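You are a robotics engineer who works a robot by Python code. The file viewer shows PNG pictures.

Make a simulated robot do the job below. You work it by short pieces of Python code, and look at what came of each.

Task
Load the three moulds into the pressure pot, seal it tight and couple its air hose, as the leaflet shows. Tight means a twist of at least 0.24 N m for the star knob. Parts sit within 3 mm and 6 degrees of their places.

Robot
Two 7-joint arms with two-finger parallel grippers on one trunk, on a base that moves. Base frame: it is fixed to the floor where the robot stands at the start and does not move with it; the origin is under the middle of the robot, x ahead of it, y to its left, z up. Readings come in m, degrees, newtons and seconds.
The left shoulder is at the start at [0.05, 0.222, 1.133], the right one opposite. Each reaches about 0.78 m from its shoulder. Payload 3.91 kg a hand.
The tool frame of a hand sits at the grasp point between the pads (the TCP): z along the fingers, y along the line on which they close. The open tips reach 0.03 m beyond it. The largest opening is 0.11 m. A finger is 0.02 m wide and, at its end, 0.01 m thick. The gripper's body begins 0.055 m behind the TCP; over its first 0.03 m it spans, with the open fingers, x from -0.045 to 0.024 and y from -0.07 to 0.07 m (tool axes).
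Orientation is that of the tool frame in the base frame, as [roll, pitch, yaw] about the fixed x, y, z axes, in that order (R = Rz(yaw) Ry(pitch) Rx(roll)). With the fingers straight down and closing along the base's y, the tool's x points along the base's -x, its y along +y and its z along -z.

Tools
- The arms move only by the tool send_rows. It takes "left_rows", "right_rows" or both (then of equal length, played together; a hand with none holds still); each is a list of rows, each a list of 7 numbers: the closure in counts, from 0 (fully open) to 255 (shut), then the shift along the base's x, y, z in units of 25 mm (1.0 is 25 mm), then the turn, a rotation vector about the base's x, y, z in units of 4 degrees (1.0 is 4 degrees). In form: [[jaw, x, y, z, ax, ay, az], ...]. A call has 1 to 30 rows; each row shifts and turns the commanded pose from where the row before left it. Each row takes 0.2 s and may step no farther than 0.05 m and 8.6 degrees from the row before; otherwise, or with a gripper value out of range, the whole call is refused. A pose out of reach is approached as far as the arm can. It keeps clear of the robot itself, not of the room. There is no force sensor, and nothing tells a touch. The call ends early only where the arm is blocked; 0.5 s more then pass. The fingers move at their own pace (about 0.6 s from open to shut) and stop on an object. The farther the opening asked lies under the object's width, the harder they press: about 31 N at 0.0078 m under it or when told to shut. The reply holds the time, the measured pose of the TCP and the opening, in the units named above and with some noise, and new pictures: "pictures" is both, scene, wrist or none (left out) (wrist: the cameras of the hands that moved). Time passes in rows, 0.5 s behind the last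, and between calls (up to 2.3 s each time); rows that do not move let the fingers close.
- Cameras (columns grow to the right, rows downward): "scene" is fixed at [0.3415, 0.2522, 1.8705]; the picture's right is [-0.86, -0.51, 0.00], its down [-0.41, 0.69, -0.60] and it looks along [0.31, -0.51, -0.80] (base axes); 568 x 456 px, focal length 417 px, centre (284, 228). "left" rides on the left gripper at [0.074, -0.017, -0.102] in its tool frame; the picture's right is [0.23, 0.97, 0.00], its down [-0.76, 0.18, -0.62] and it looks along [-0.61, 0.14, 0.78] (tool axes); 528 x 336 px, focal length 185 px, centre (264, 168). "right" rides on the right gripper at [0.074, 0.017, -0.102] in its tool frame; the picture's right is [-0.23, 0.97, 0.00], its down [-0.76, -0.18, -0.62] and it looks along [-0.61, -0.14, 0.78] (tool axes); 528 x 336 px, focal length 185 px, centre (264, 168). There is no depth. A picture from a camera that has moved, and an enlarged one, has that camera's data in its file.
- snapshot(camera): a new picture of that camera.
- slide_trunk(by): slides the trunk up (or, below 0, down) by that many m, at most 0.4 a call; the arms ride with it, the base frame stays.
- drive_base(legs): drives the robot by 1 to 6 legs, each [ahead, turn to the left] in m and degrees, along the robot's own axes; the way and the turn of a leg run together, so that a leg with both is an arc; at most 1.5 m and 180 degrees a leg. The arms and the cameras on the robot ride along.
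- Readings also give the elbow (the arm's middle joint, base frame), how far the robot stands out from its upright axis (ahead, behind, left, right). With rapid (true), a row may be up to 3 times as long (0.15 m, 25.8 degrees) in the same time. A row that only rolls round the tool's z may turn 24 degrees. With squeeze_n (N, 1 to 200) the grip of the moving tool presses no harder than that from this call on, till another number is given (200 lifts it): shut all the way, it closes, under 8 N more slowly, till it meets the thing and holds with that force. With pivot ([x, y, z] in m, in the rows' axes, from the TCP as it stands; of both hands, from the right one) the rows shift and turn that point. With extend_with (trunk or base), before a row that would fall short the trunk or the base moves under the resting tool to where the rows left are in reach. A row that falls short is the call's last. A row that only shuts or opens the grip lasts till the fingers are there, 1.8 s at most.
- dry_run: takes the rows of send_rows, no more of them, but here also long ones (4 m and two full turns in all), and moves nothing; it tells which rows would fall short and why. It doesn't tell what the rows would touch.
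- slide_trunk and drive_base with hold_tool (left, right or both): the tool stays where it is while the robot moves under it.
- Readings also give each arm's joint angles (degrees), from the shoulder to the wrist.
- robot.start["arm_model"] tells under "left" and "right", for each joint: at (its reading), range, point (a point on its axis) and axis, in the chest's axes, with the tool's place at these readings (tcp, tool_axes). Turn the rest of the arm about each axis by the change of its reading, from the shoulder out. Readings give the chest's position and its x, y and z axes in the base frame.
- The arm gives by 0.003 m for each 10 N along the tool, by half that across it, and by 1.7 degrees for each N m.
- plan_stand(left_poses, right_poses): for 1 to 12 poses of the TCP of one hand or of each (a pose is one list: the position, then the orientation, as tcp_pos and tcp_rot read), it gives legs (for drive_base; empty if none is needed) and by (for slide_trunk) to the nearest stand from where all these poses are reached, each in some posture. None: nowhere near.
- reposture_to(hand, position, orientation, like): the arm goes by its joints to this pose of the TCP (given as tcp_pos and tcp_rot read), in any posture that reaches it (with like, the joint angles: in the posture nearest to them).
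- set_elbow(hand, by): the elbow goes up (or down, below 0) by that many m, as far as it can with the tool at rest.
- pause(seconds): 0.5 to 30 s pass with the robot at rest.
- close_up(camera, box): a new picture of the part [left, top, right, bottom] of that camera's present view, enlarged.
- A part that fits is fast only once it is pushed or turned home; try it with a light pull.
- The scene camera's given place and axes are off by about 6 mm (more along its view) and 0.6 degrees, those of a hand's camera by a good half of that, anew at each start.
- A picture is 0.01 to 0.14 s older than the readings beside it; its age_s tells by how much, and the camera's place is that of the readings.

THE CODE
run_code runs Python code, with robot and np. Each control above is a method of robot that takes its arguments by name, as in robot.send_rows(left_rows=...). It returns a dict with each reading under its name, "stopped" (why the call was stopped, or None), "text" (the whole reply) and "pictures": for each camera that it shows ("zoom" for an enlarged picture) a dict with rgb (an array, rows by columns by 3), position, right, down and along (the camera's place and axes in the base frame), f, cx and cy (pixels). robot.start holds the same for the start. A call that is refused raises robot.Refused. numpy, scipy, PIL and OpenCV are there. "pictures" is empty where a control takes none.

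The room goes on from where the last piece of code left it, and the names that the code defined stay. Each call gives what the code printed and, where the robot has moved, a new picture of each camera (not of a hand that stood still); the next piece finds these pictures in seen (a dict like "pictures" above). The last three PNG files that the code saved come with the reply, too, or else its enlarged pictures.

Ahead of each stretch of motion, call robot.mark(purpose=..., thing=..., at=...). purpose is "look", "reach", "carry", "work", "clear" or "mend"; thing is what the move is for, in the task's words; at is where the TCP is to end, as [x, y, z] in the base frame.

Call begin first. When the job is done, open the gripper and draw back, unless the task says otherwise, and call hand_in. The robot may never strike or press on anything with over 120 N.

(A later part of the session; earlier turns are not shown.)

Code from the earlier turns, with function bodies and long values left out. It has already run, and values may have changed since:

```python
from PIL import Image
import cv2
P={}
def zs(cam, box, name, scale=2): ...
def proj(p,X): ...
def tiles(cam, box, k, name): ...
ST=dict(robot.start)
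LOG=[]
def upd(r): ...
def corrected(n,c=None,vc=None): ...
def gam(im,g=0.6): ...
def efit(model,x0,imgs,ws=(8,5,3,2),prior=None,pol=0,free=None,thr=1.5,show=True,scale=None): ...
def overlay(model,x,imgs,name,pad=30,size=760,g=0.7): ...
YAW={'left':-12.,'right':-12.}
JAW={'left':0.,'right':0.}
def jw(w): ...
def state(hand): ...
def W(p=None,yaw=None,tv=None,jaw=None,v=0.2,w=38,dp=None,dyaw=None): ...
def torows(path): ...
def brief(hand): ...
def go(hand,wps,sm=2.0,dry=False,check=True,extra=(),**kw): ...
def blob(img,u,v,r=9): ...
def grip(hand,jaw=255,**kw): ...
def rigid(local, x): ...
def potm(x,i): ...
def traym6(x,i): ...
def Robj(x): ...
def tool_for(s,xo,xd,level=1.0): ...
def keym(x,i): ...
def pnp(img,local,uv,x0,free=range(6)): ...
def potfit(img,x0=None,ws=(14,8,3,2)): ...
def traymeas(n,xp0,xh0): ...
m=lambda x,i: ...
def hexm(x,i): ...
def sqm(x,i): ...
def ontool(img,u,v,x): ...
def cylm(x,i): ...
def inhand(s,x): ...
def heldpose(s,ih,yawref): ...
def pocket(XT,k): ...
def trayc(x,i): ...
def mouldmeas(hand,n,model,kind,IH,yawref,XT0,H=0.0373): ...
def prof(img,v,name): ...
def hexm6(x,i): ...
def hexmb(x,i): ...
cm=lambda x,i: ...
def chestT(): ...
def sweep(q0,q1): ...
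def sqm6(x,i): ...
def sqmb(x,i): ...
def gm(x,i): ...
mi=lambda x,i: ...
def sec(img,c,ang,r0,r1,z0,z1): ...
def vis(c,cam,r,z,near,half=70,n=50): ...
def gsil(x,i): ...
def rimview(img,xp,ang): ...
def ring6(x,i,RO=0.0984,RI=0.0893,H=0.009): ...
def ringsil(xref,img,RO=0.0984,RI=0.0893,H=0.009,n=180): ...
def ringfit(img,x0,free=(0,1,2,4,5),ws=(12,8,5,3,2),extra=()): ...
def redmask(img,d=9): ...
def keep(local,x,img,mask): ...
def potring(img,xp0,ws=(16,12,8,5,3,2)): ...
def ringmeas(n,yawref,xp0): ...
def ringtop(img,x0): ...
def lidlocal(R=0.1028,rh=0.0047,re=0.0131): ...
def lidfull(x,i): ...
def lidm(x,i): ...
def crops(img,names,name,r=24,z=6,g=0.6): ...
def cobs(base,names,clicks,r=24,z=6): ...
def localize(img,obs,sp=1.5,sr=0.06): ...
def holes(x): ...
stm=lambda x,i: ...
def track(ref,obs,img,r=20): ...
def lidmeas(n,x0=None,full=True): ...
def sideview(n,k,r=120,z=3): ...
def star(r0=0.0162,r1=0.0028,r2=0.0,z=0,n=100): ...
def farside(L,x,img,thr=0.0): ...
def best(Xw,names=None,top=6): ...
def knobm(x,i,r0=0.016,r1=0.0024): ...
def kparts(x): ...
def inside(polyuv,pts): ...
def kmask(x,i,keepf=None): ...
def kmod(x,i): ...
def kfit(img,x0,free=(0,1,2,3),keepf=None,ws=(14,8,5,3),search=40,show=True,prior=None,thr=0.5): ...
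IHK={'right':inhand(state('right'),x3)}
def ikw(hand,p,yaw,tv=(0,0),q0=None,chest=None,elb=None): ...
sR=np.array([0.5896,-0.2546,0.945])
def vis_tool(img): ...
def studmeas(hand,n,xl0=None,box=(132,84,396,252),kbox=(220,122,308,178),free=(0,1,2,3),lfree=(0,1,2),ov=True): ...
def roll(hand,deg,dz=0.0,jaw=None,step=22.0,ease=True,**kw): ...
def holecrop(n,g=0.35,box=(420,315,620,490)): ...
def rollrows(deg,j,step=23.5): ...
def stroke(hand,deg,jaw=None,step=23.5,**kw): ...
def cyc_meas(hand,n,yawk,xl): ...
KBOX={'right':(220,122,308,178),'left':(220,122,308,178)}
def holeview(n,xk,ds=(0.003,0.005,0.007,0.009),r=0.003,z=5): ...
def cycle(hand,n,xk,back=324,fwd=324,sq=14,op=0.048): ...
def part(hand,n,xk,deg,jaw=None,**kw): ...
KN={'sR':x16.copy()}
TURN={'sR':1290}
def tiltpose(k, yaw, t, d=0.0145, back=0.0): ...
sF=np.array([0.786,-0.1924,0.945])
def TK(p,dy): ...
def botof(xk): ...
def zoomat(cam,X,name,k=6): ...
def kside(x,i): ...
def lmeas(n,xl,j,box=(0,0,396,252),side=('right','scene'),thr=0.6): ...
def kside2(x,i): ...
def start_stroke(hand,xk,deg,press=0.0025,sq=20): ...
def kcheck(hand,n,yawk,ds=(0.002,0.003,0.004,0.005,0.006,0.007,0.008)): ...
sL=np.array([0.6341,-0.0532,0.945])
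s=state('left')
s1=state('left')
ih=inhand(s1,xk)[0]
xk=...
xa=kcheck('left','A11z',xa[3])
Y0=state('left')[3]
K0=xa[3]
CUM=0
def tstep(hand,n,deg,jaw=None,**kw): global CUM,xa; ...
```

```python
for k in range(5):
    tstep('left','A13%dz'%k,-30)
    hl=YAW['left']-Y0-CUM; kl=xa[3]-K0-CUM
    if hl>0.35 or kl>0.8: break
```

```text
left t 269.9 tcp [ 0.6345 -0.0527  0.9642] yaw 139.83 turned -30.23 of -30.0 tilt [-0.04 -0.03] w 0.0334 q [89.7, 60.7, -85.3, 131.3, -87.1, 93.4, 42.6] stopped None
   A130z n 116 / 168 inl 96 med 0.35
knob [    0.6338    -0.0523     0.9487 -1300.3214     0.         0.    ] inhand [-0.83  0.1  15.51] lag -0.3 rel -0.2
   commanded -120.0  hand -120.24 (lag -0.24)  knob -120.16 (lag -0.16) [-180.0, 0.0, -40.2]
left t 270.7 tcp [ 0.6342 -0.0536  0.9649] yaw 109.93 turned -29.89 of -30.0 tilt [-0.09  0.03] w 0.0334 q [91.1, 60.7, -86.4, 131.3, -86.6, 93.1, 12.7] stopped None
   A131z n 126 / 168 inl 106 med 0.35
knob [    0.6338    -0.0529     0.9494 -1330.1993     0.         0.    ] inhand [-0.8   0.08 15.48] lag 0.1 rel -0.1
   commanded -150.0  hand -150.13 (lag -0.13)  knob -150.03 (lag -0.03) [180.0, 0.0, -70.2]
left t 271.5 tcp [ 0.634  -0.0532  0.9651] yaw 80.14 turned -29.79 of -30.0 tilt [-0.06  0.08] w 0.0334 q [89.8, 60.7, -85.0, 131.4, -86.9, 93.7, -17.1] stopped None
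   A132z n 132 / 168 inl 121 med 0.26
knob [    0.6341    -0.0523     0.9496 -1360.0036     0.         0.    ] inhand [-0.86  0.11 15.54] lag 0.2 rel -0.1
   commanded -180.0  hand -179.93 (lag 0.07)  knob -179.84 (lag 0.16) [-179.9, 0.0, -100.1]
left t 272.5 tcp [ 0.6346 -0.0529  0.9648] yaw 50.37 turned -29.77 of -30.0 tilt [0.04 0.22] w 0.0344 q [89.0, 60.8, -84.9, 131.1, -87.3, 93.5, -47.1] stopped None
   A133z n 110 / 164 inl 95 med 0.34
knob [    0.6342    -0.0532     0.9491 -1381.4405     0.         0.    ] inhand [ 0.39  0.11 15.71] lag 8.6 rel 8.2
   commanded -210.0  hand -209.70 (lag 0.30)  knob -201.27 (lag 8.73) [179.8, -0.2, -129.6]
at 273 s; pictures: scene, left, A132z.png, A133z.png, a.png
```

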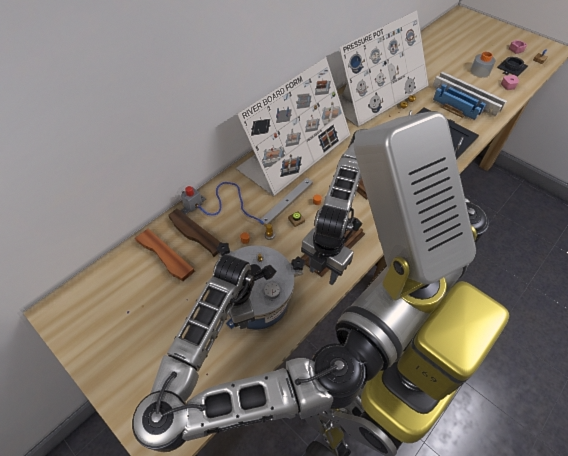

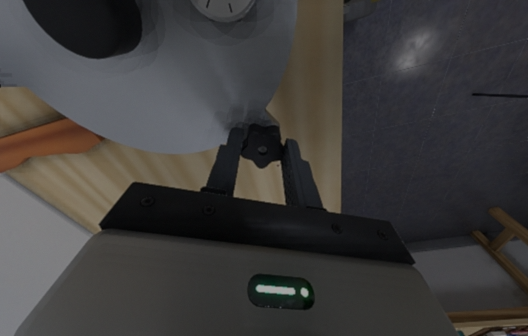

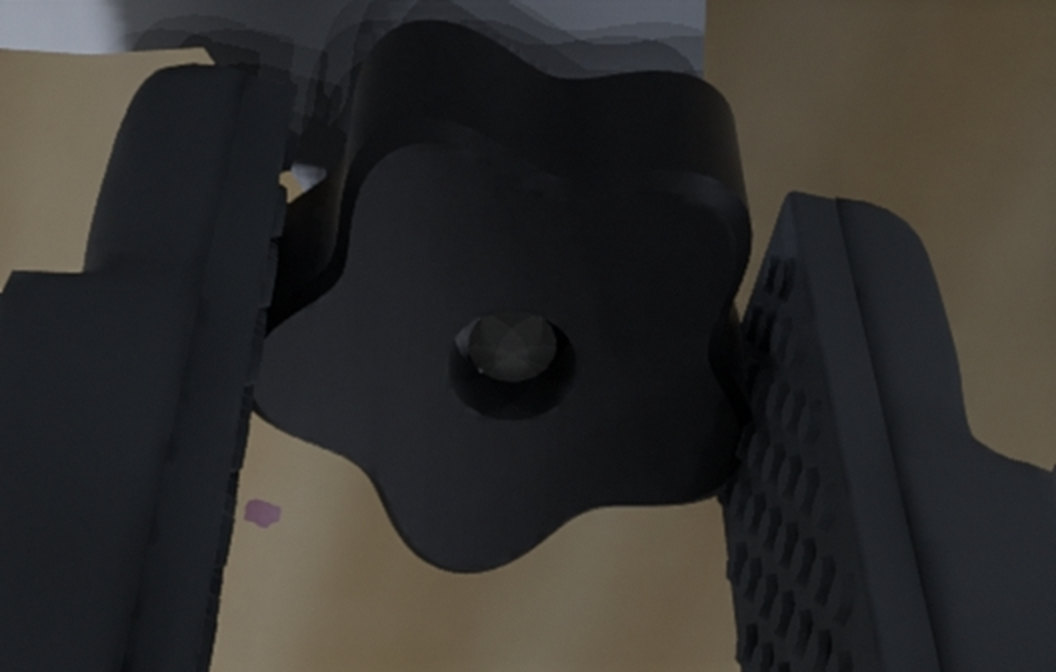

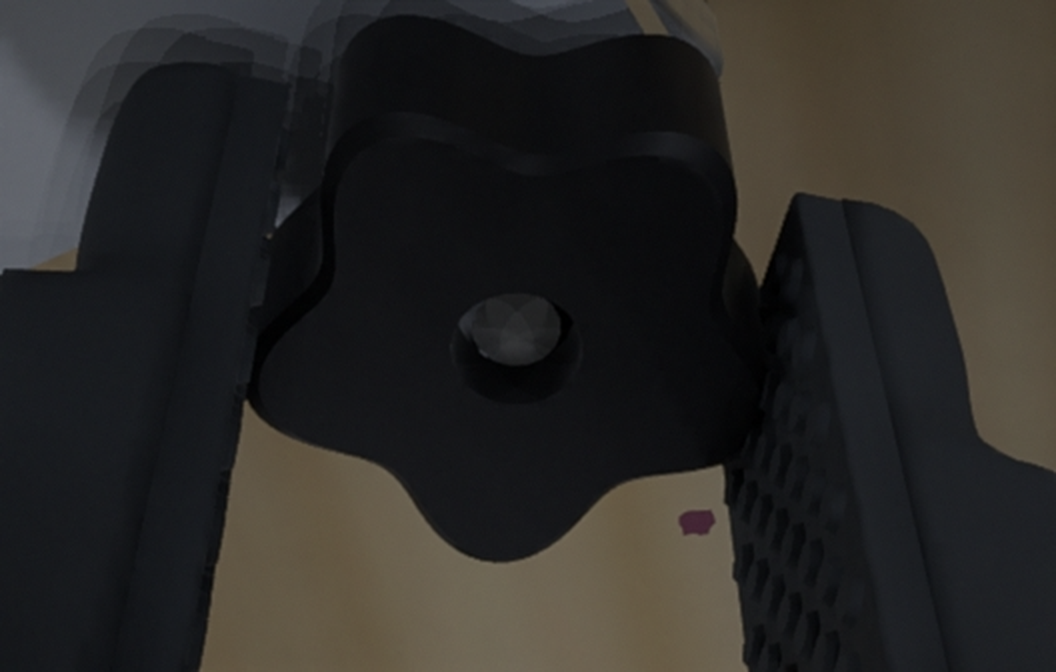

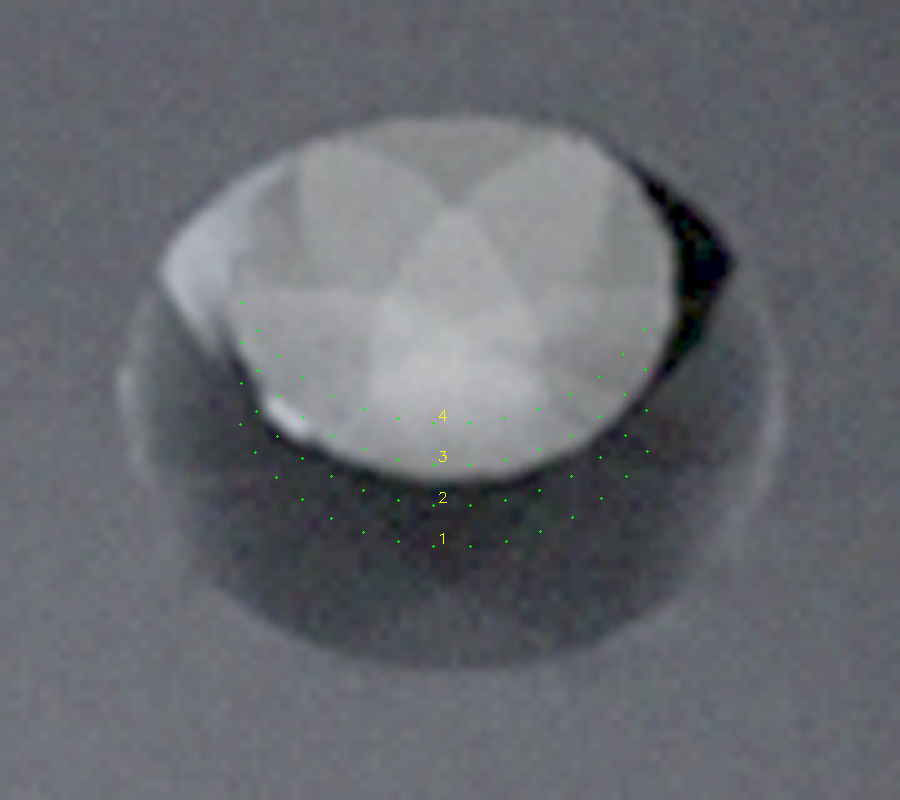

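```python
tstep('left','A14z',-20,squeeze_n=200)
tiles('scene',[208,228,312,335],4,'SL2')
a,b=P['SL1']['rgb'],P['SL2']['rgb']; Image.fromarray(np.hstack([gam(a,0.8),gam(b,0.8)])).save('b.png')
```

```text
left t 273.3 tcp [ 0.6338 -0.0528  0.9643] yaw 30.29 turned -20.07 of -20.0 tilt [-0.03  0.22] w 0.034 q [88.3, 60.7, -84.0, 131.2, -87.5, 94.0, -67.0] stopped None
   A14z n 79 / 161 inl 56 med 0.73
knob [    0.632     -0.0541     0.9514 -1399.658      0.         0.    ] inhand [ 2.13 -0.33 12.83] lag 1.8 rel 10.0
   commanded -230.0  hand -229.78 (lag 0.22)  knob -219.49 (lag 10.51) [179.8, 0.0, -149.6]
at 273 s; pictures: scene, left, A14z.png, a.png, b.png
```

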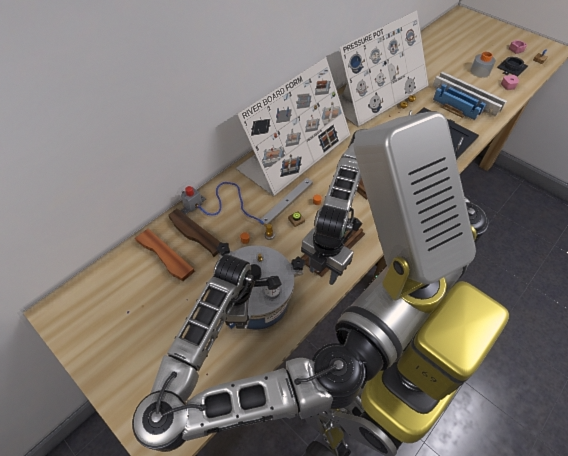

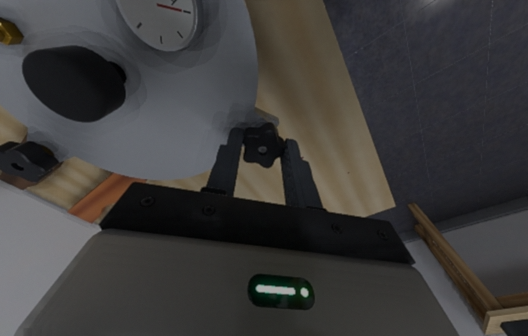

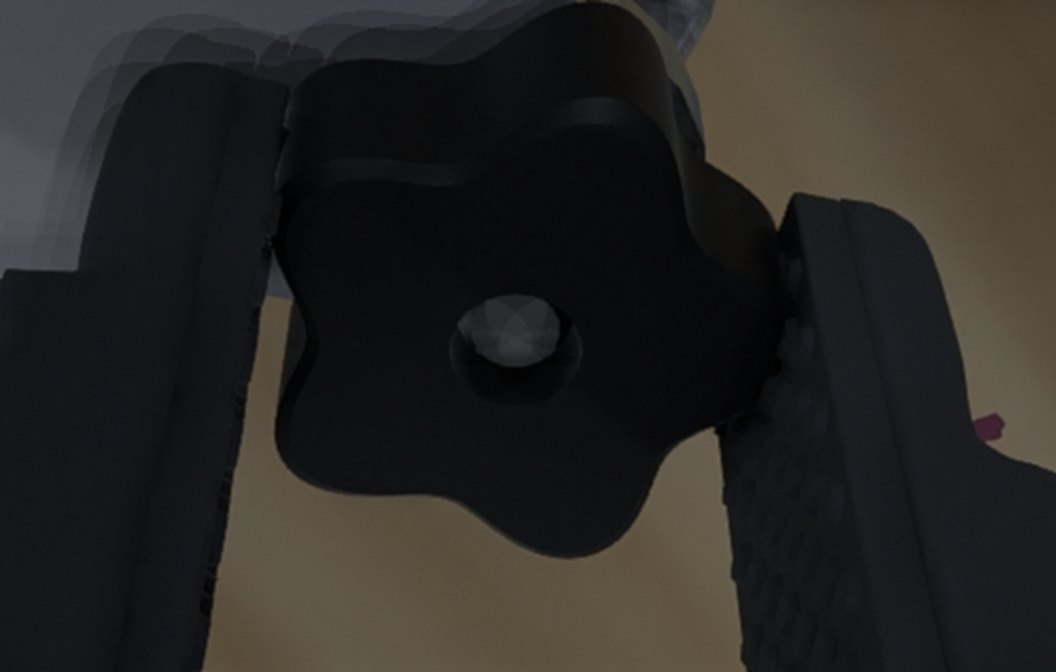

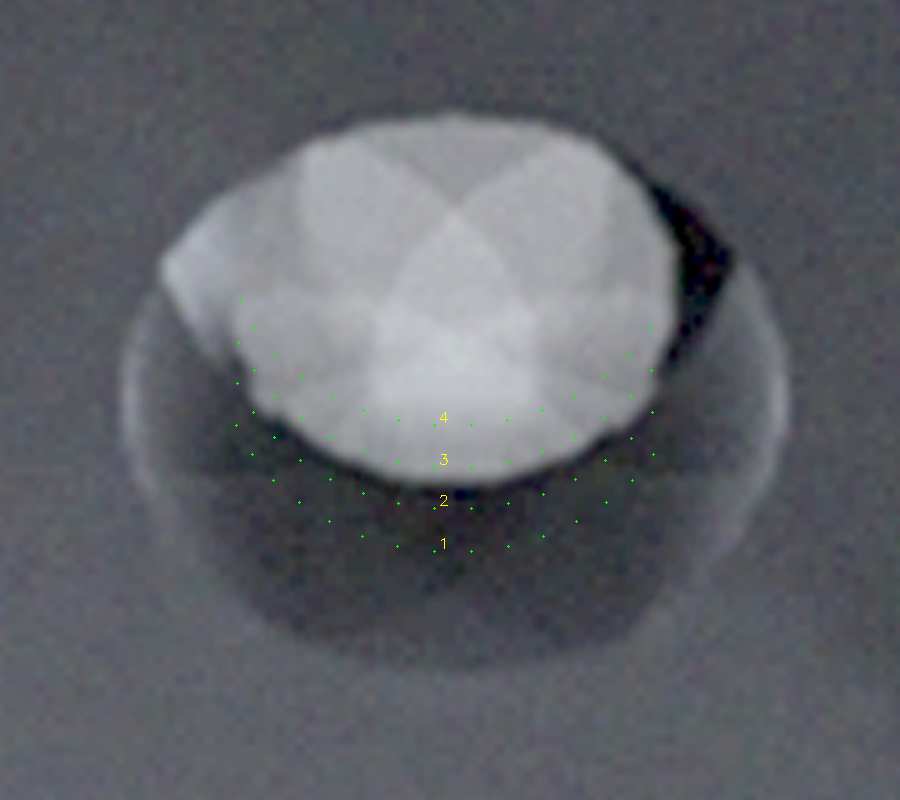

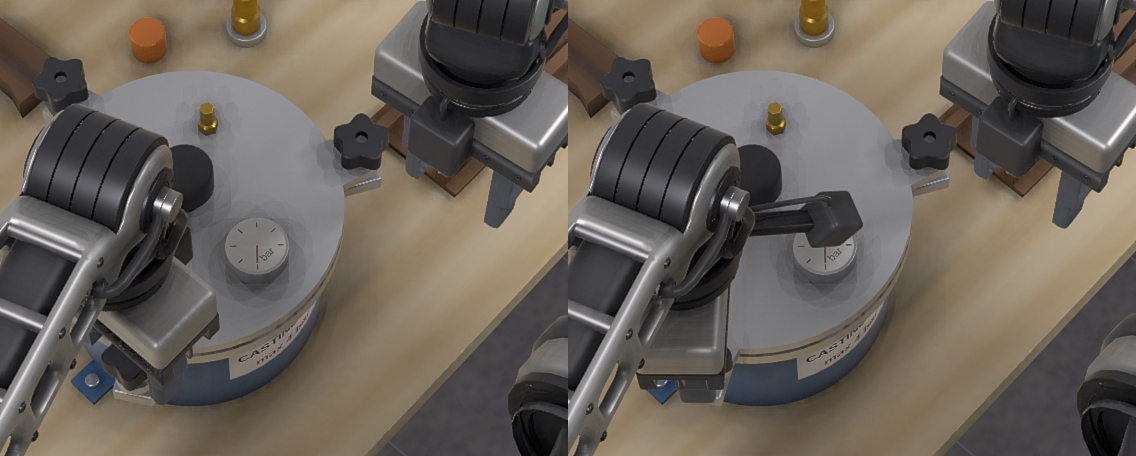

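```python
def kfit_any(img,s,yawk,offs=(0,10,20,30,40)):
    best=None
    for o in offs:
        x=kfit(img,np.r_[s[0],s[1],s[2]-0.015,yawk+o,0,0],show=False,search=30)
        e,nr,ok=efit.D[img]; r=abs(((proj(corrected(img),kmod(x,img)[0])-e)*nr).sum(1)); n=int((ok&(r<1)).sum())
        if best is None or n>best[0]: best=(n,x)
    return best
s=state('left'); n,xa=kfit_any('A14z',s,K0-230); print(n,xa,'knob turned',xa[3]-K0,'rel',(xa[3]-s[3])%36,inhand(s,xa)[0]*1000)
kmask(xa,'A14z'); overlay(kmod,xa,['A14z'],'a',g=0.45,pad=100)
for l in LOG[-8:]: print(l['time'],l['left_tcp_rot'],l['left_grip_width'],l['left_joint angles'])
```

```text
114 [    0.6335    -0.0528     0.9484 -1381.6104     0.         0.    ] knob turned -201.44425440155783 rel 28.095629387799363 [ 0.2194  0.0923 15.8271]
263.0 [-180.0, 0.0, 115.7] 0.0333 [89.3, 60.8, -84.7, 131.4, -87.0, 93.8, -161.4]
266.8 [179.8, 0.0, 79.9] 0.0483 [91.9, 60.9, -87.3, 131.4, -86.5, 92.6, 162.8]
269.0 [180.0, 0.0, -10.0] 0.0334 [91.0, 60.8, -86.6, 131.3, -86.9, 92.8, 72.8]
269.9 [-180.0, 0.0, -40.2] 0.0334 [89.7, 60.7, -85.3, 131.3, -87.1, 93.4, 42.6]
270.7 [180.0, 0.0, -70.2] 0.0334 [91.1, 60.7, -86.4, 131.3, -86.6, 93.1, 12.7]
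271.5 [-179.9, 0.0, -100.1] 0.0334 [89.8, 60.7, -85.0, 131.4, -86.9, 93.7, -17.1]
272.5 [179.8, -0.2, -129.6] 0.0344 [89.0, 60.8, -84.9, 131.1, -87.3, 93.5, -47.1]
273.3 [179.8, 0.0, -149.6] 0.034 [88.3, 60.7, -84.0, 131.2, -87.5, 94.0, -67.0]
at 273 s; pictures: a.png
```

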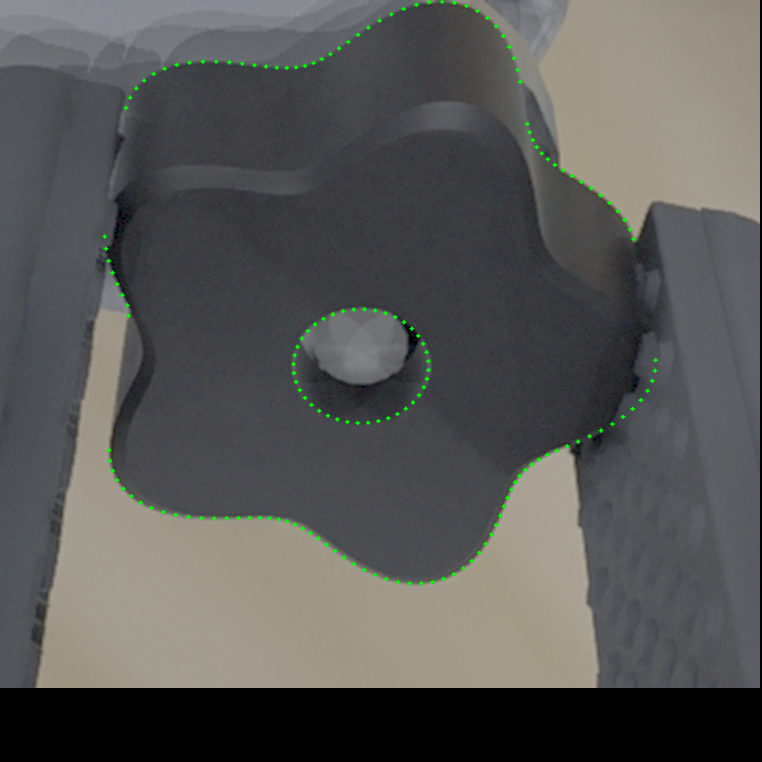

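```python
def slowturn(hand,deg,n=5):
    w=np.r_[np.ones(n-1),0.5,0.25]; w/=w.sum()
    rows=[[255,0.,0.,0.,0.,0.,float(deg*k/4)] for k in w]
    r=upd(robot.send_rows(**{hand+'_rows':rows},pictures='none',squeeze_n=200)); YAW[hand]+=deg; JAW[hand]=255
    return brief(hand)
s=slowturn('left',-14); CUM-=14
zs('left',list(KBOX['left']),'A15z'); tiles('left',[0,0,528,168],2,'A15w')
n,xa=kfit_any('A15z',s,K0-201.4,offs=(0,-5)); print(n,xa,'knob turned',xa[3]-K0,'rel',(xa[3]-s[3])%36,'hand lag',s[3]-Y0-CUM)
```

```text
left t 274.8 tcp [ 0.6347 -0.0527  0.9643] yaw 17.15 tilt [-0.14  0.02] read [0.6342, -0.0533, 0.9664] [-179.9, 0.1, -163.0] w 0.033 q [87.7, 60.8, -83.4, 131.3, -87.9, 94.1, -80.3] elbow [0.5759, 0.2287, 1.1324] chest [0.2709, -0.1879, 1.1386] stopped None
99 [    0.6339    -0.053      0.9484 -1385.2812     0.         0.    ] knob turned -205.11501707238108 rel 1.5697663865996674 hand lag 1.0799830679418392
at 275 s; pictures: scene, left, A15z.png
```

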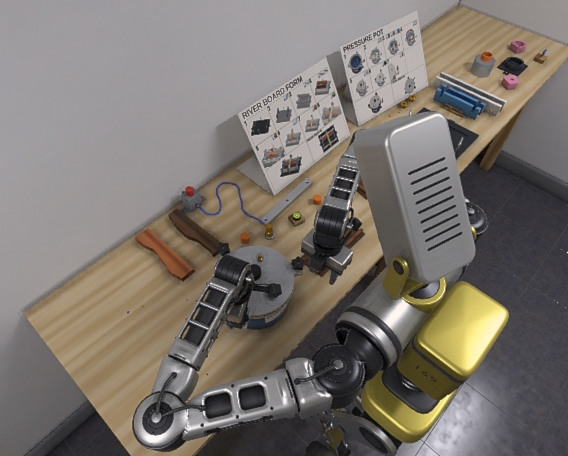

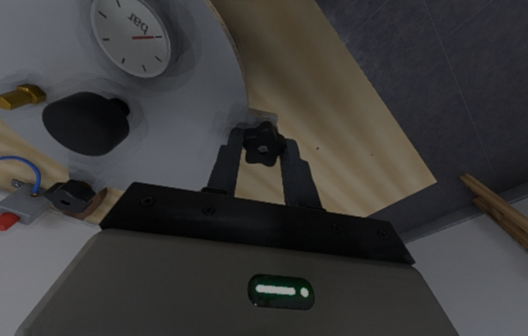

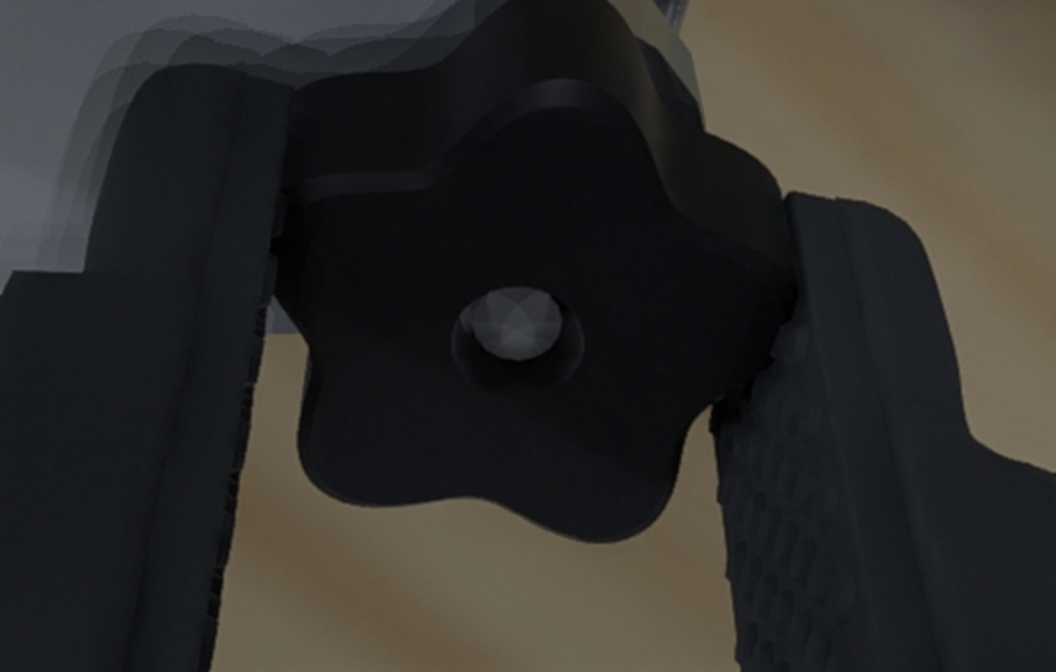

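```python
robot.mark(purpose='clear',thing='star knob',at=[0.634,-0.03,1.03])
s0=state('left'); grip('left',jw(0.048)); s1=state('left')
zs('left',list(KBOX['left']),'A16z')
n,xb=kfit_any('A16z',s1,xa[3],offs=(0,)); print(n,xb,'knob turned',xb[3]-K0,'rel',(xb[3]-s1[3])%36,'spring back',s1[3]-s0[3]); KN['sL']=xb.copy(); TURN['sL']+=205
tiles('scene',[208,228,312,335],4,'SL3')
def shift(a,b,u,v,r=18):
    A=cv2.cvtColor(a,cv2.COLOR_RGB2GRAY).astype(np.float32); B=cv2.cvtColor(b,cv2.COLOR_RGB2GRAY).astype(np.float32)
    t=A[v-r:v+r,u-r:u+r]; M=np.array([[1,0,u-r],[0,1,v-r]],np.float32)
    cc,M=cv2.findTransformECC(t,B,M,cv2.MOTION_TRANSLATION,(3,100,1e-6),None,3)
    return round(cc,3),(M[:,2]-[u-r,v-r]).round(2)
for nm,(a_,b_) in dict(valve=(208,118),edge=(290,100),knobR=(360,140),knobF=(62,82),plugorange=(148,42),earR=(352,186)).items():
    print(nm,shift(P['SL1']['rgb'],P['SL3']['rgb'],a_,b_))
c=corrected('SL1'); print('px per mm of z',(proj(c,[0.687,-0.221,0.941])-proj(c,[0.687,-0.221,0.94])))
```

```text
left t 275.3 tcp [ 0.6357 -0.0517  0.964 ] yaw 16.08 tilt [-0.12  0.01] read [0.6341, -0.0534, 0.9664] [180.0, 0.0, -164.0] w 0.0482 q [87.7, 60.8, -83.4, 131.3, -87.9, 94.1, -81.3] elbow [0.5759, 0.2287, 1.1324] chest [0.271, -0.1879, 1.1385] stopped None
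109 [    0.6349    -0.0519     0.9482 -1385.4001     0.         0.    ] knob turned -205.23398934006377 rel 2.524050395525137 spring back -1.0732562766081735
valve (0.997, array([ 0.04, -0.41]))
edge (0.996, array([ 0.14, -0.24]))
knobR (0.995, array([0.13, 0.  ]))
knobF (0.995, array([ 0.05, -0.01]))
plugorange (0.999, array([-0.04, -0.05]))
earR (0.995, array([-0.04,  0.08]))
px per mm of z [-0.0616 -0.802 ]
at 275 s; pictures: scene, left, A16z.png
```

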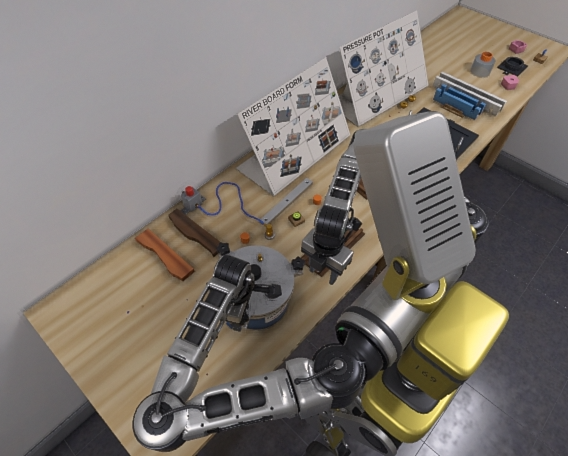

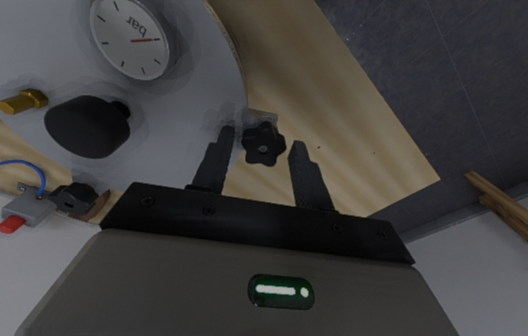

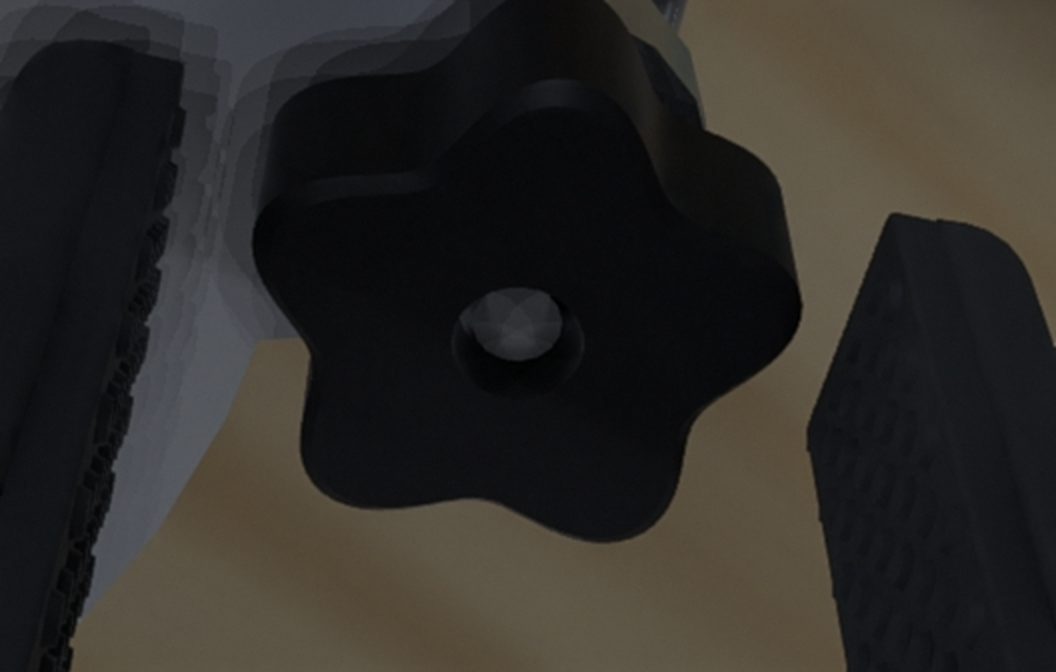

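```python
go('left',[W(dp=[0,0,0.02],v=0.1),W(dp=[0,0,0.022],yaw=-17.4,v=0.1)],sm=1.0)
robot.mark(purpose='reach',thing='star knob',at=[float(sR[0]),float(sR[1]),0.963])
go('right',[W([sR[0]-0.012,sR[1]+0.002,1.0],50,(0,0),v=0.15),W([sR[0],sR[1],0.987],47.6,(0,0),v=0.08)])
zs('right',[220,108,308,164],'T1z'); s=state('right'); xr=kfit('T1z',np.r_[sR[:2],0.9495,11.6,0,0]); print(xr,inhand(s,xr)[0]*1000)
overlay(kmod,xr,['T1z'],'a',g=0.5,pad=100)
```

```text
left t 277.2 tcp [ 0.6352 -0.0531  1.0067] yaw -17.76 tilt [-0.34 -0.09] read [0.6339, -0.0539, 1.0086] [-179.7, 0.2, 162.1] w 0.0482 q [92.2, 60.1, -78.8, 130.1, -80.7, 99.0, -114.8] elbow [0.5787, 0.2284, 1.1498] chest [0.271, -0.1879, 1.1384] stopped None
  rows 7 err mm [-0.47 -1.37  0.64] deg [-0.36 -0.21 -0.1 ]
right t 279.2 tcp [ 0.5903 -0.2545  0.9873] yaw 47.35 tilt [-0.19  0.13] read [0.59, -0.255, 0.9875] [-179.9, -0.2, -132.5] w 0.0474 q [90.2, 15.9, -82.2, 112.6, -86.8, 97.4, -142.7] elbow [0.5439, -0.5367, 1.1425] chest [0.271, -0.1878, 1.1384] stopped None
  rows 8 err mm [0.67 0.11 0.31] deg [-0.25 -0.19  0.13]
   T1z n 155 / 177 inl 147 med 0.18
[ 0.589  -0.2536  0.9499 11.6775  0.      0.    ] [ 0.0786  1.515  37.4159]
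at 279 s; pictures: scene, right, left, T1z.png, a.png
```

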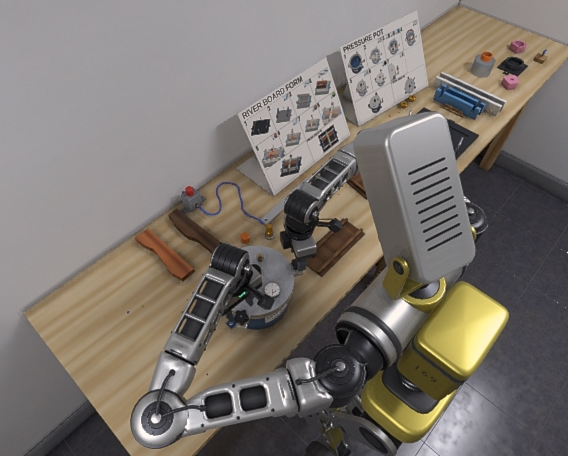

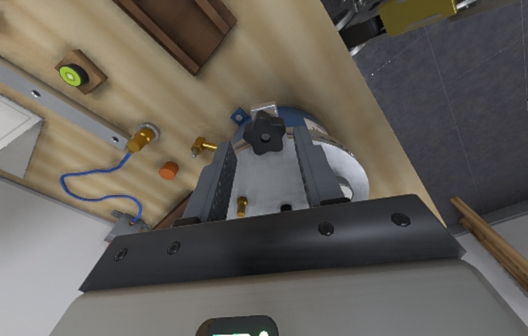

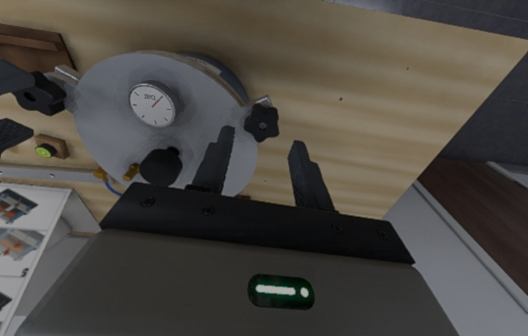

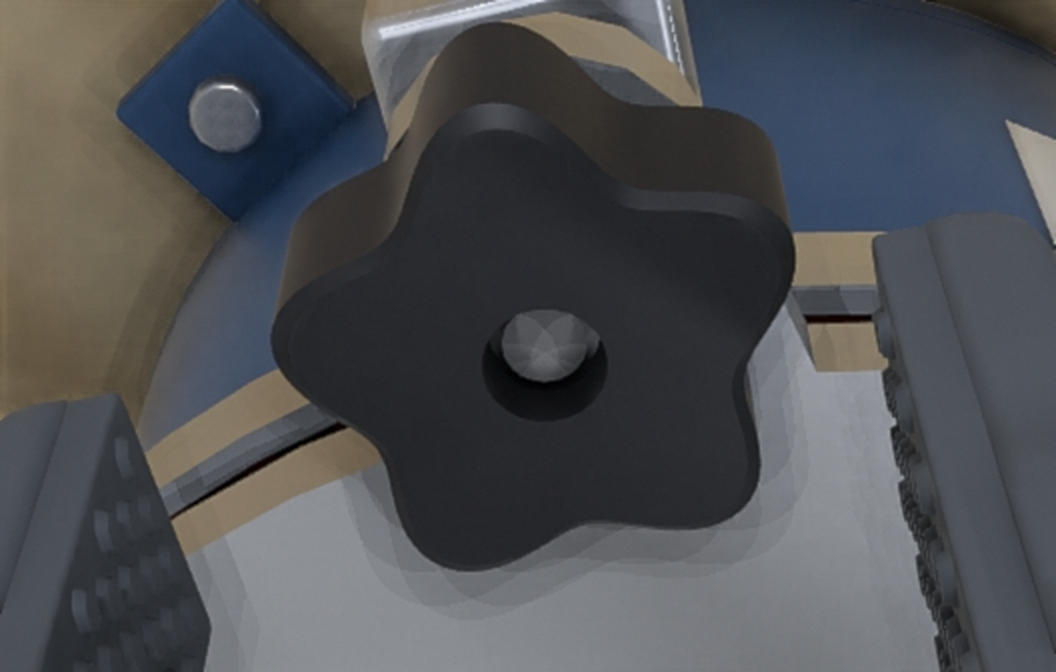

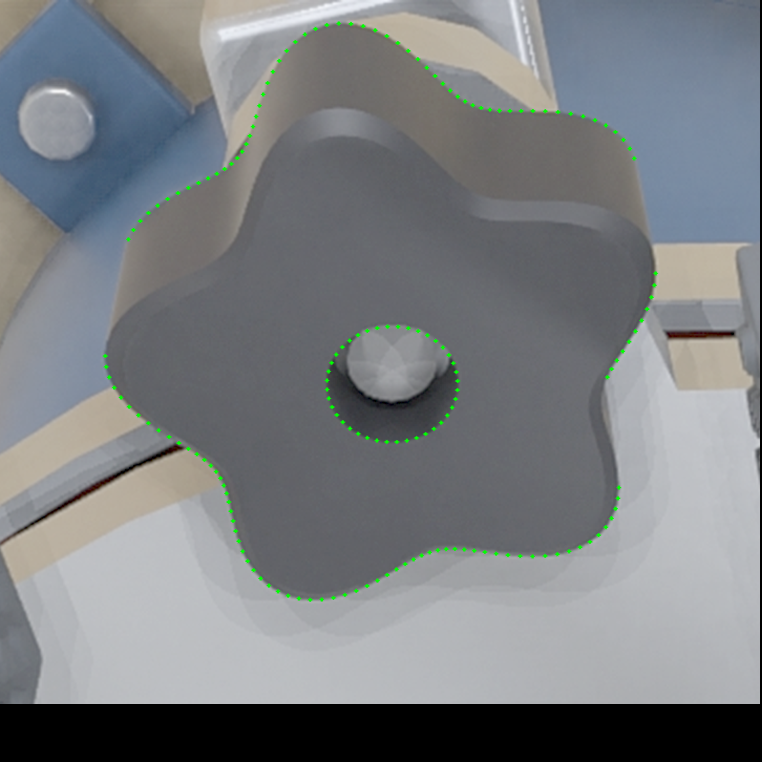

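```python
d=xr[:3]-s[:3]
go('right',[W(dp=[d[0]*0.75,d[1]*0.75,d[2]+0.013],v=0.06)],sm=1.0)
robot.mark(purpose='work',thing='star knob',at=[float(sR[0]),float(sR[1]),0.962])
zs('right',list(KBOX['right']),'T2z'); s=state('right'); xa=kfit('T2z',xr); print(xa,inhand(s,xa)[0]*1000)
Y0=s[3]; K0=xa[3]; CUM=0
def tstep(hand,n,deg,jaw=None,slow=False,**kw):
    global CUM,xa
    if slow: 
        w=np.r_[np.ones(max(2,int(abs(deg)/6))),0.5,0.25]; w/=w.sum(); rows=[[255,0.,0.,0.,0.,0.,float(deg*k/4)] for k in w]
        if JAW[hand]!=255: rows=[[255,0,0,0,0,0,0]]+rows
        r=upd(robot.send_rows(**{hand+'_rows':rows},pictures='none',**kw)); YAW[hand]+=deg; JAW[hand]=255; s=state(hand)
        if r.get('stopped'): print(r['text'])
    else: s=stroke(hand,deg,jaw,**kw)
    CUM+=deg
    zs(hand,list(KBOX[hand]),n); k,x=kfit_any(n,s,xa[3]+deg,offs=[o for o in (0,10,20,30) if o<=abs(deg)+1]); slip=x[3]-(xa[3]+deg); xa=x
    hl=s[3]-Y0-CUM
    print('   inl',k,'commanded %.1f  hand lag %.2f  knob turned %.2f  slip now %.2f rel %.1f'%(CUM,hl,xa[3]-K0,slip,(xa[3]-s[3])%36),'w',ST[hand+'_grip_width'],'inhand',(inhand(s,xa)[0]*1000).round(1),'J7',ST[hand+'_joint angles'][6])
    return hl,slip
hl,slip=tstep('right','T3z',-30,slow=True,squeeze_n=200)
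```

```text
right t 281.0 tcp [ 0.5894 -0.2542  0.9623] yaw 47.43 tilt [-0.14  0.09] read [0.5905, -0.2552, 0.9632] [-179.8, 0.0, -132.4] w 0.0474 q [87.7, 16.0, -84.7, 113.0, -90.1, 95.3, -142.8] elbow [0.5466, -0.5393, 1.1272] chest [0.271, -0.1879, 1.1384] stopped None
  rows 4 err mm [ 0.06 -0.35 -0.6 ] deg [ 0.09  0.05 -0.05]
   T2z n 140 / 177 inl 131 med 0.19
[ 0.5884 -0.2541  0.9491 11.6374  0.      0.    ] [ 0.5415  0.7632 13.1619]
   inl 121 commanded -30.0  hand lag 0.60  knob turned -29.41  slip now 0.59 rel 0.2 w 0.0326 inhand [ 0.6 -0.2 13.1] J7 -113.3
at 283 s; pictures: scene, right, T2z.png, T3z.png
```

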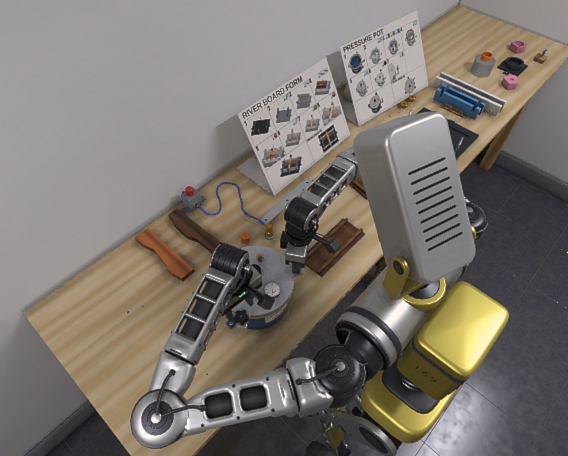

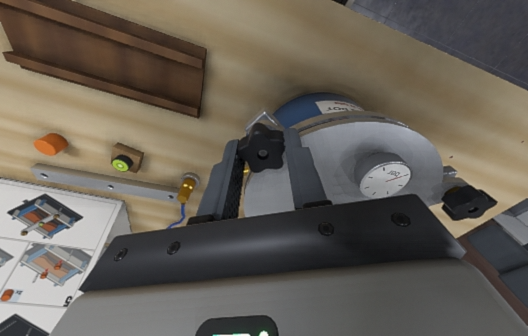

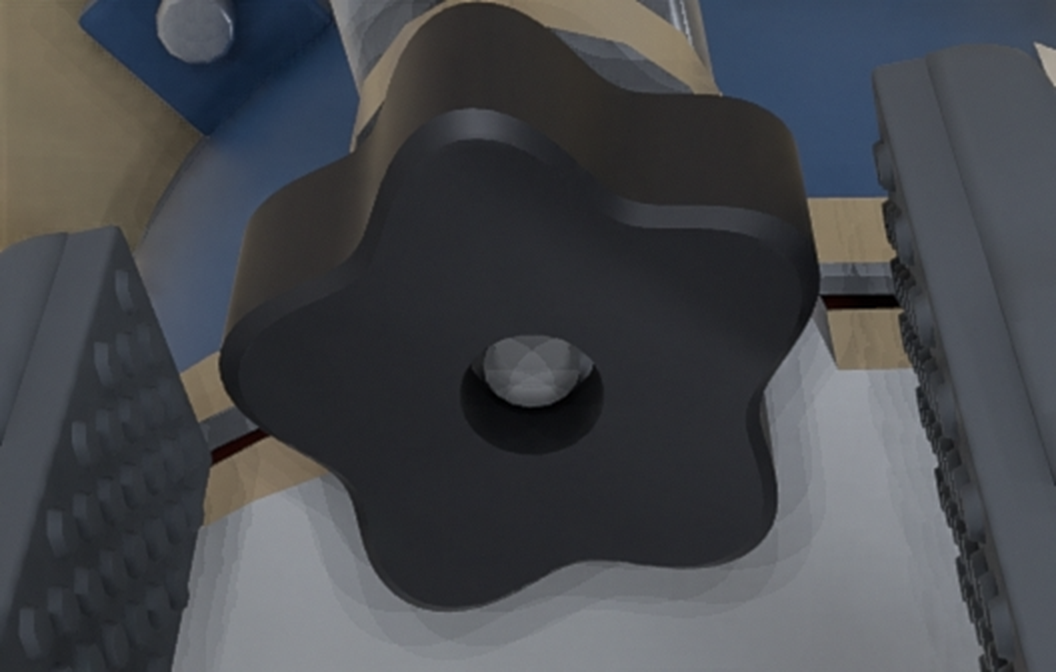

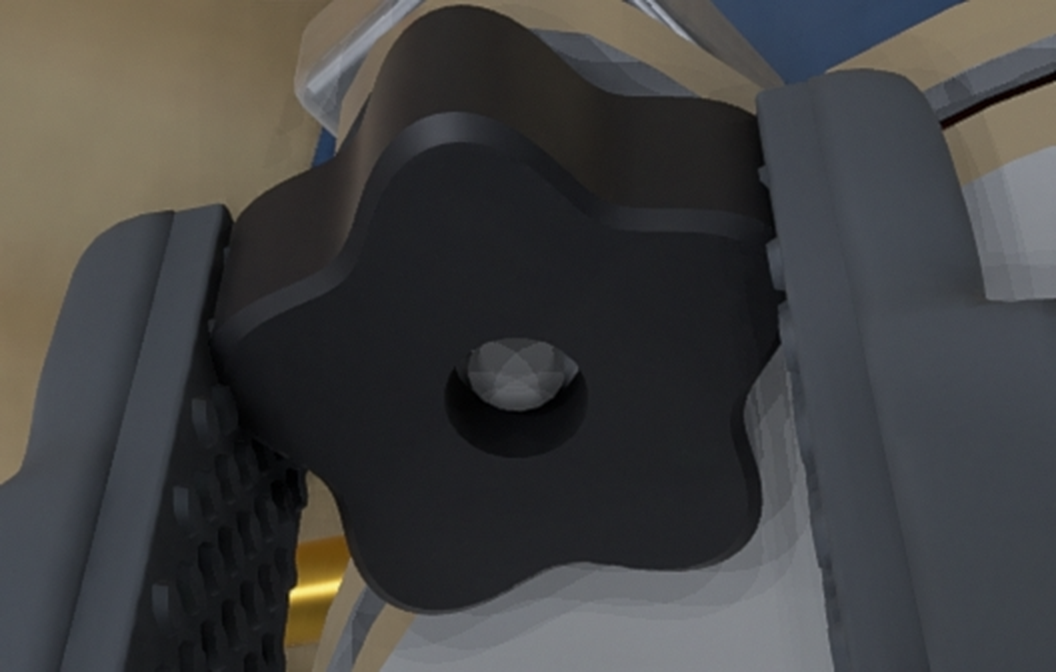

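```python
for k in range(8):
    step=-30 if (hl<0.85 and CUM>-170) else -12
    hl,slip=tstep('right','T4%dz'%k,step,slow=True)
    if hl>1.2 or (xa[3]-YAW['right'])%36>1.2 and (xa[3]-YAW['right'])%36<34: break
```

```text
inl 117 commanded -60.0  hand lag 0.24  knob turned -59.76  slip now -0.34 rel 0.2 w 0.0326 inhand [ 0.6 -0.2 13. ] J7 -83.0
   inl 130 commanded -90.0  hand lag 0.34  knob turned -89.71  slip now 0.05 rel 0.2 w 0.0326 inhand [ 0.6 -0.2 13.1] J7 -53.1
   inl 117 commanded -120.0  hand lag 0.43  knob turned -119.58  slip now 0.13 rel 0.2 w 0.0326 inhand [ 0.6 -0.2 13. ] J7 -23.1
   inl 118 commanded -150.0  hand lag 0.63  knob turned -149.34  slip now 0.25 rel 0.2 w 0.0326 inhand [ 0.6 -0.2 13.1] J7 6.9
   inl 129 commanded -180.0  hand lag 1.28  knob turned -177.98  slip now 1.36 rel 1.0 w 0.0328 inhand [ 0.4 -0.2 13.2] J7 36.2
at 292 s; pictures: scene, right, T42z.png, T43z.png, T44z.png
```

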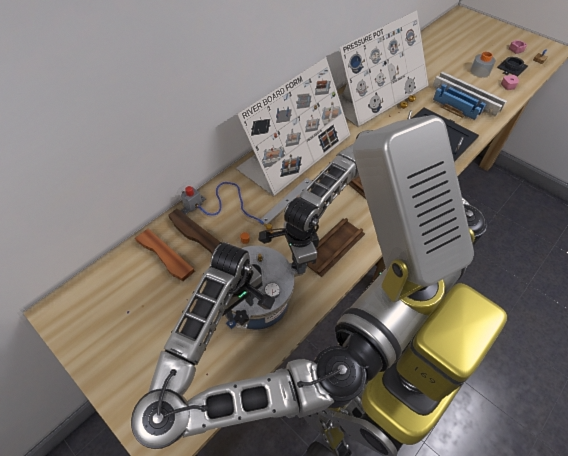

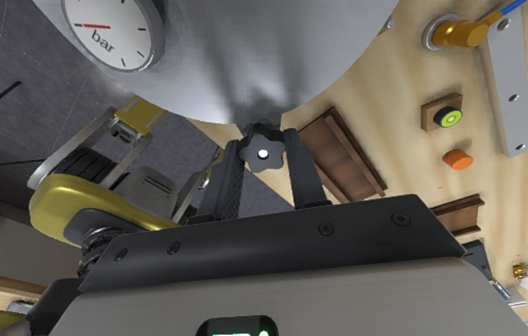

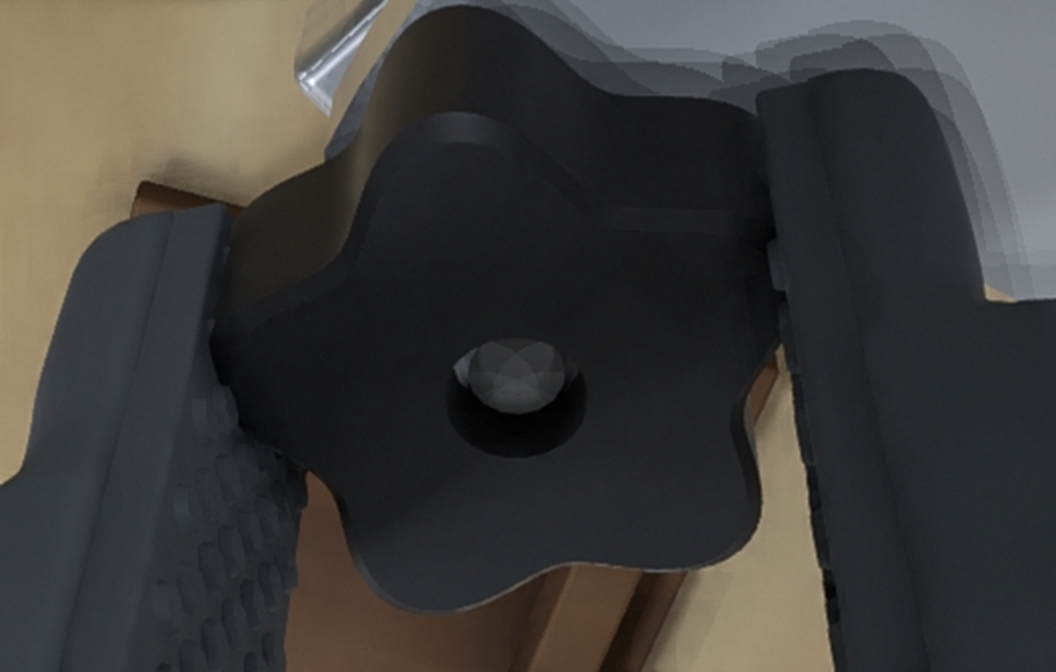

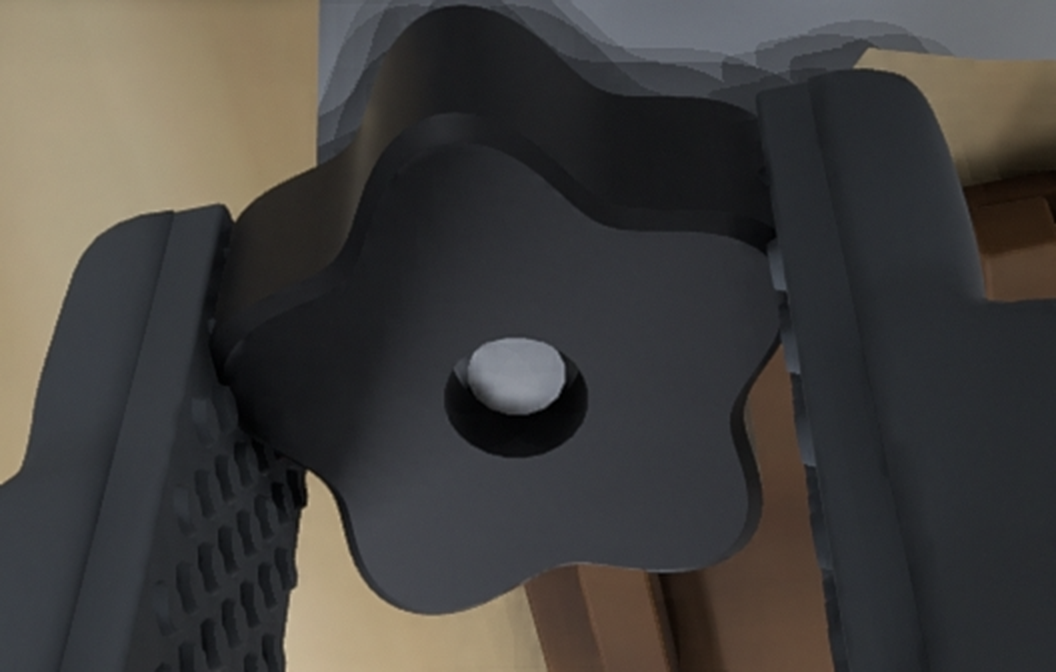

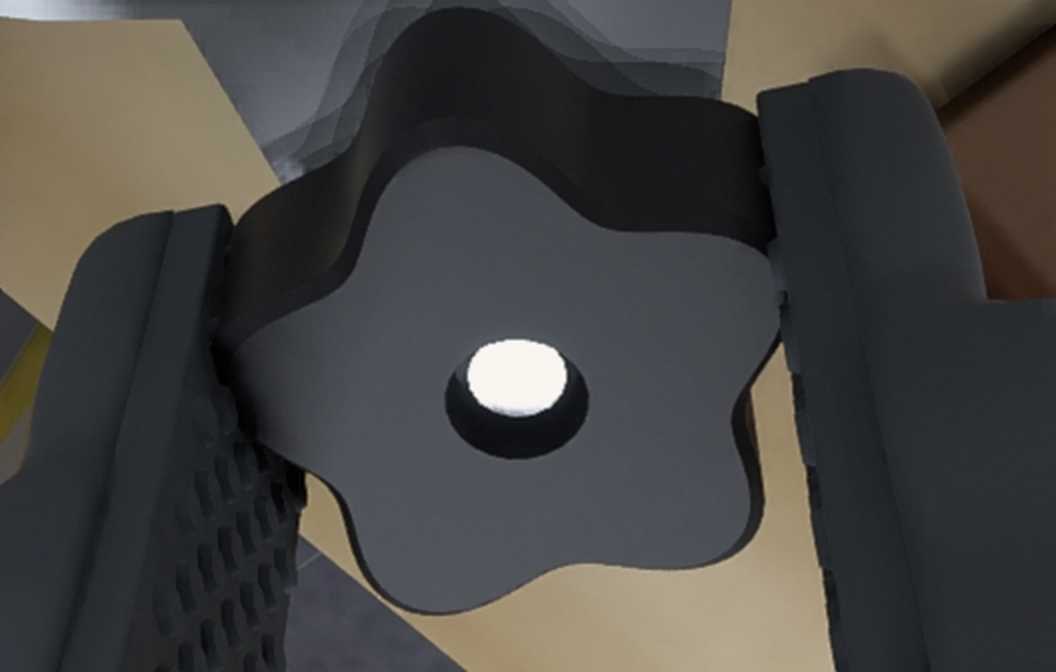

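```python
robot.mark(purpose='clear',thing='star knob',at=[float(sR[0]),float(sR[1]),1.0])
s0=state('right'); grip('right',jw(0.048)); s1=state('right')
zs('right',list(KBOX['right']),'T5z'); n,xb=kfit_any('T5z',s1,xa[3],offs=(0,)); print('spring back',s1[3]-s0[3],'by picture',(xa[3]-s0[3])-(xb[3]-s1[3]),'knob',xb[3]-K0); KN['sR']=xb.copy(); TURN['sR']+=178
tiles('scene',[208,228,312,335],4,'SL4')
robot.mark(purpose='reach',thing='star knob',at=[float(sF[0]),float(sF[1]),0.962])
go('right',[W(dp=[0,0,0.036],dyaw=4,v=0.12),W([0.69,-0.228,1.006],-95,(0,0)),W([sF[0]-0.012,sF[1]-0.004,1.0],-67,(0,0)),W([sF[0],sF[1],0.987],-63.9,(0,0),v=0.08)])
zs('right',[220,108,308,164],'T6z'); s=state('right'); xr=kfit('T6z',np.r_[sF[:2],0.9495,KN['sF'][3],0,0]); print(xr,inhand(s,xr)[0]*1000,(xr[3]-s[3]+18)%36-18)
overlay(kmod,xr,['T6z'],'a',g=0.5,pad=100)
```

```text
right t 293.0 tcp [ 0.5902 -0.2538  0.9625] yaw -132.32 tilt [-0.01 -0.29] read [0.5898, -0.254, 0.9646] [179.7, -0.1, 47.8] w 0.0479 q [91.0, 16.1, -86.1, 113.1, -87.7, 93.5, 37.2] elbow [0.5439, -0.537, 1.1362] chest [0.27, -0.1872, 1.1292] stopped None
spring back -1.032704586987137 by picture -0.9149121409568011 knob -178.0939780130833
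right t 296.0 tcp [ 0.7849 -0.1913  0.9881] yaw -64.10 tilt [0.06 0.16] read [0.7862, -0.1927, 0.9869] [-179.8, 0.1, 116.1] w 0.0479 q [94.1, -15.1, -85.3, 41.4, -90.0, 95.5, -71.4] elbow [0.5652, -0.3786, 1.1534] chest [0.2699, -0.1873, 1.1292] stopped None
  rows 13 err mm [-1.13  1.09  1.08] deg [-0.2   0.06  0.16]
   T6z n 152 / 177 inl 139 med 0.25
[    0.7845    -0.1911     0.9507 -1179.8565     0.         0.    ] [ 0.211  -0.1406 37.4144] 0.23957822105057858
at 296 s; pictures: scene, right, T5z.png, T6z.png, a.png
```

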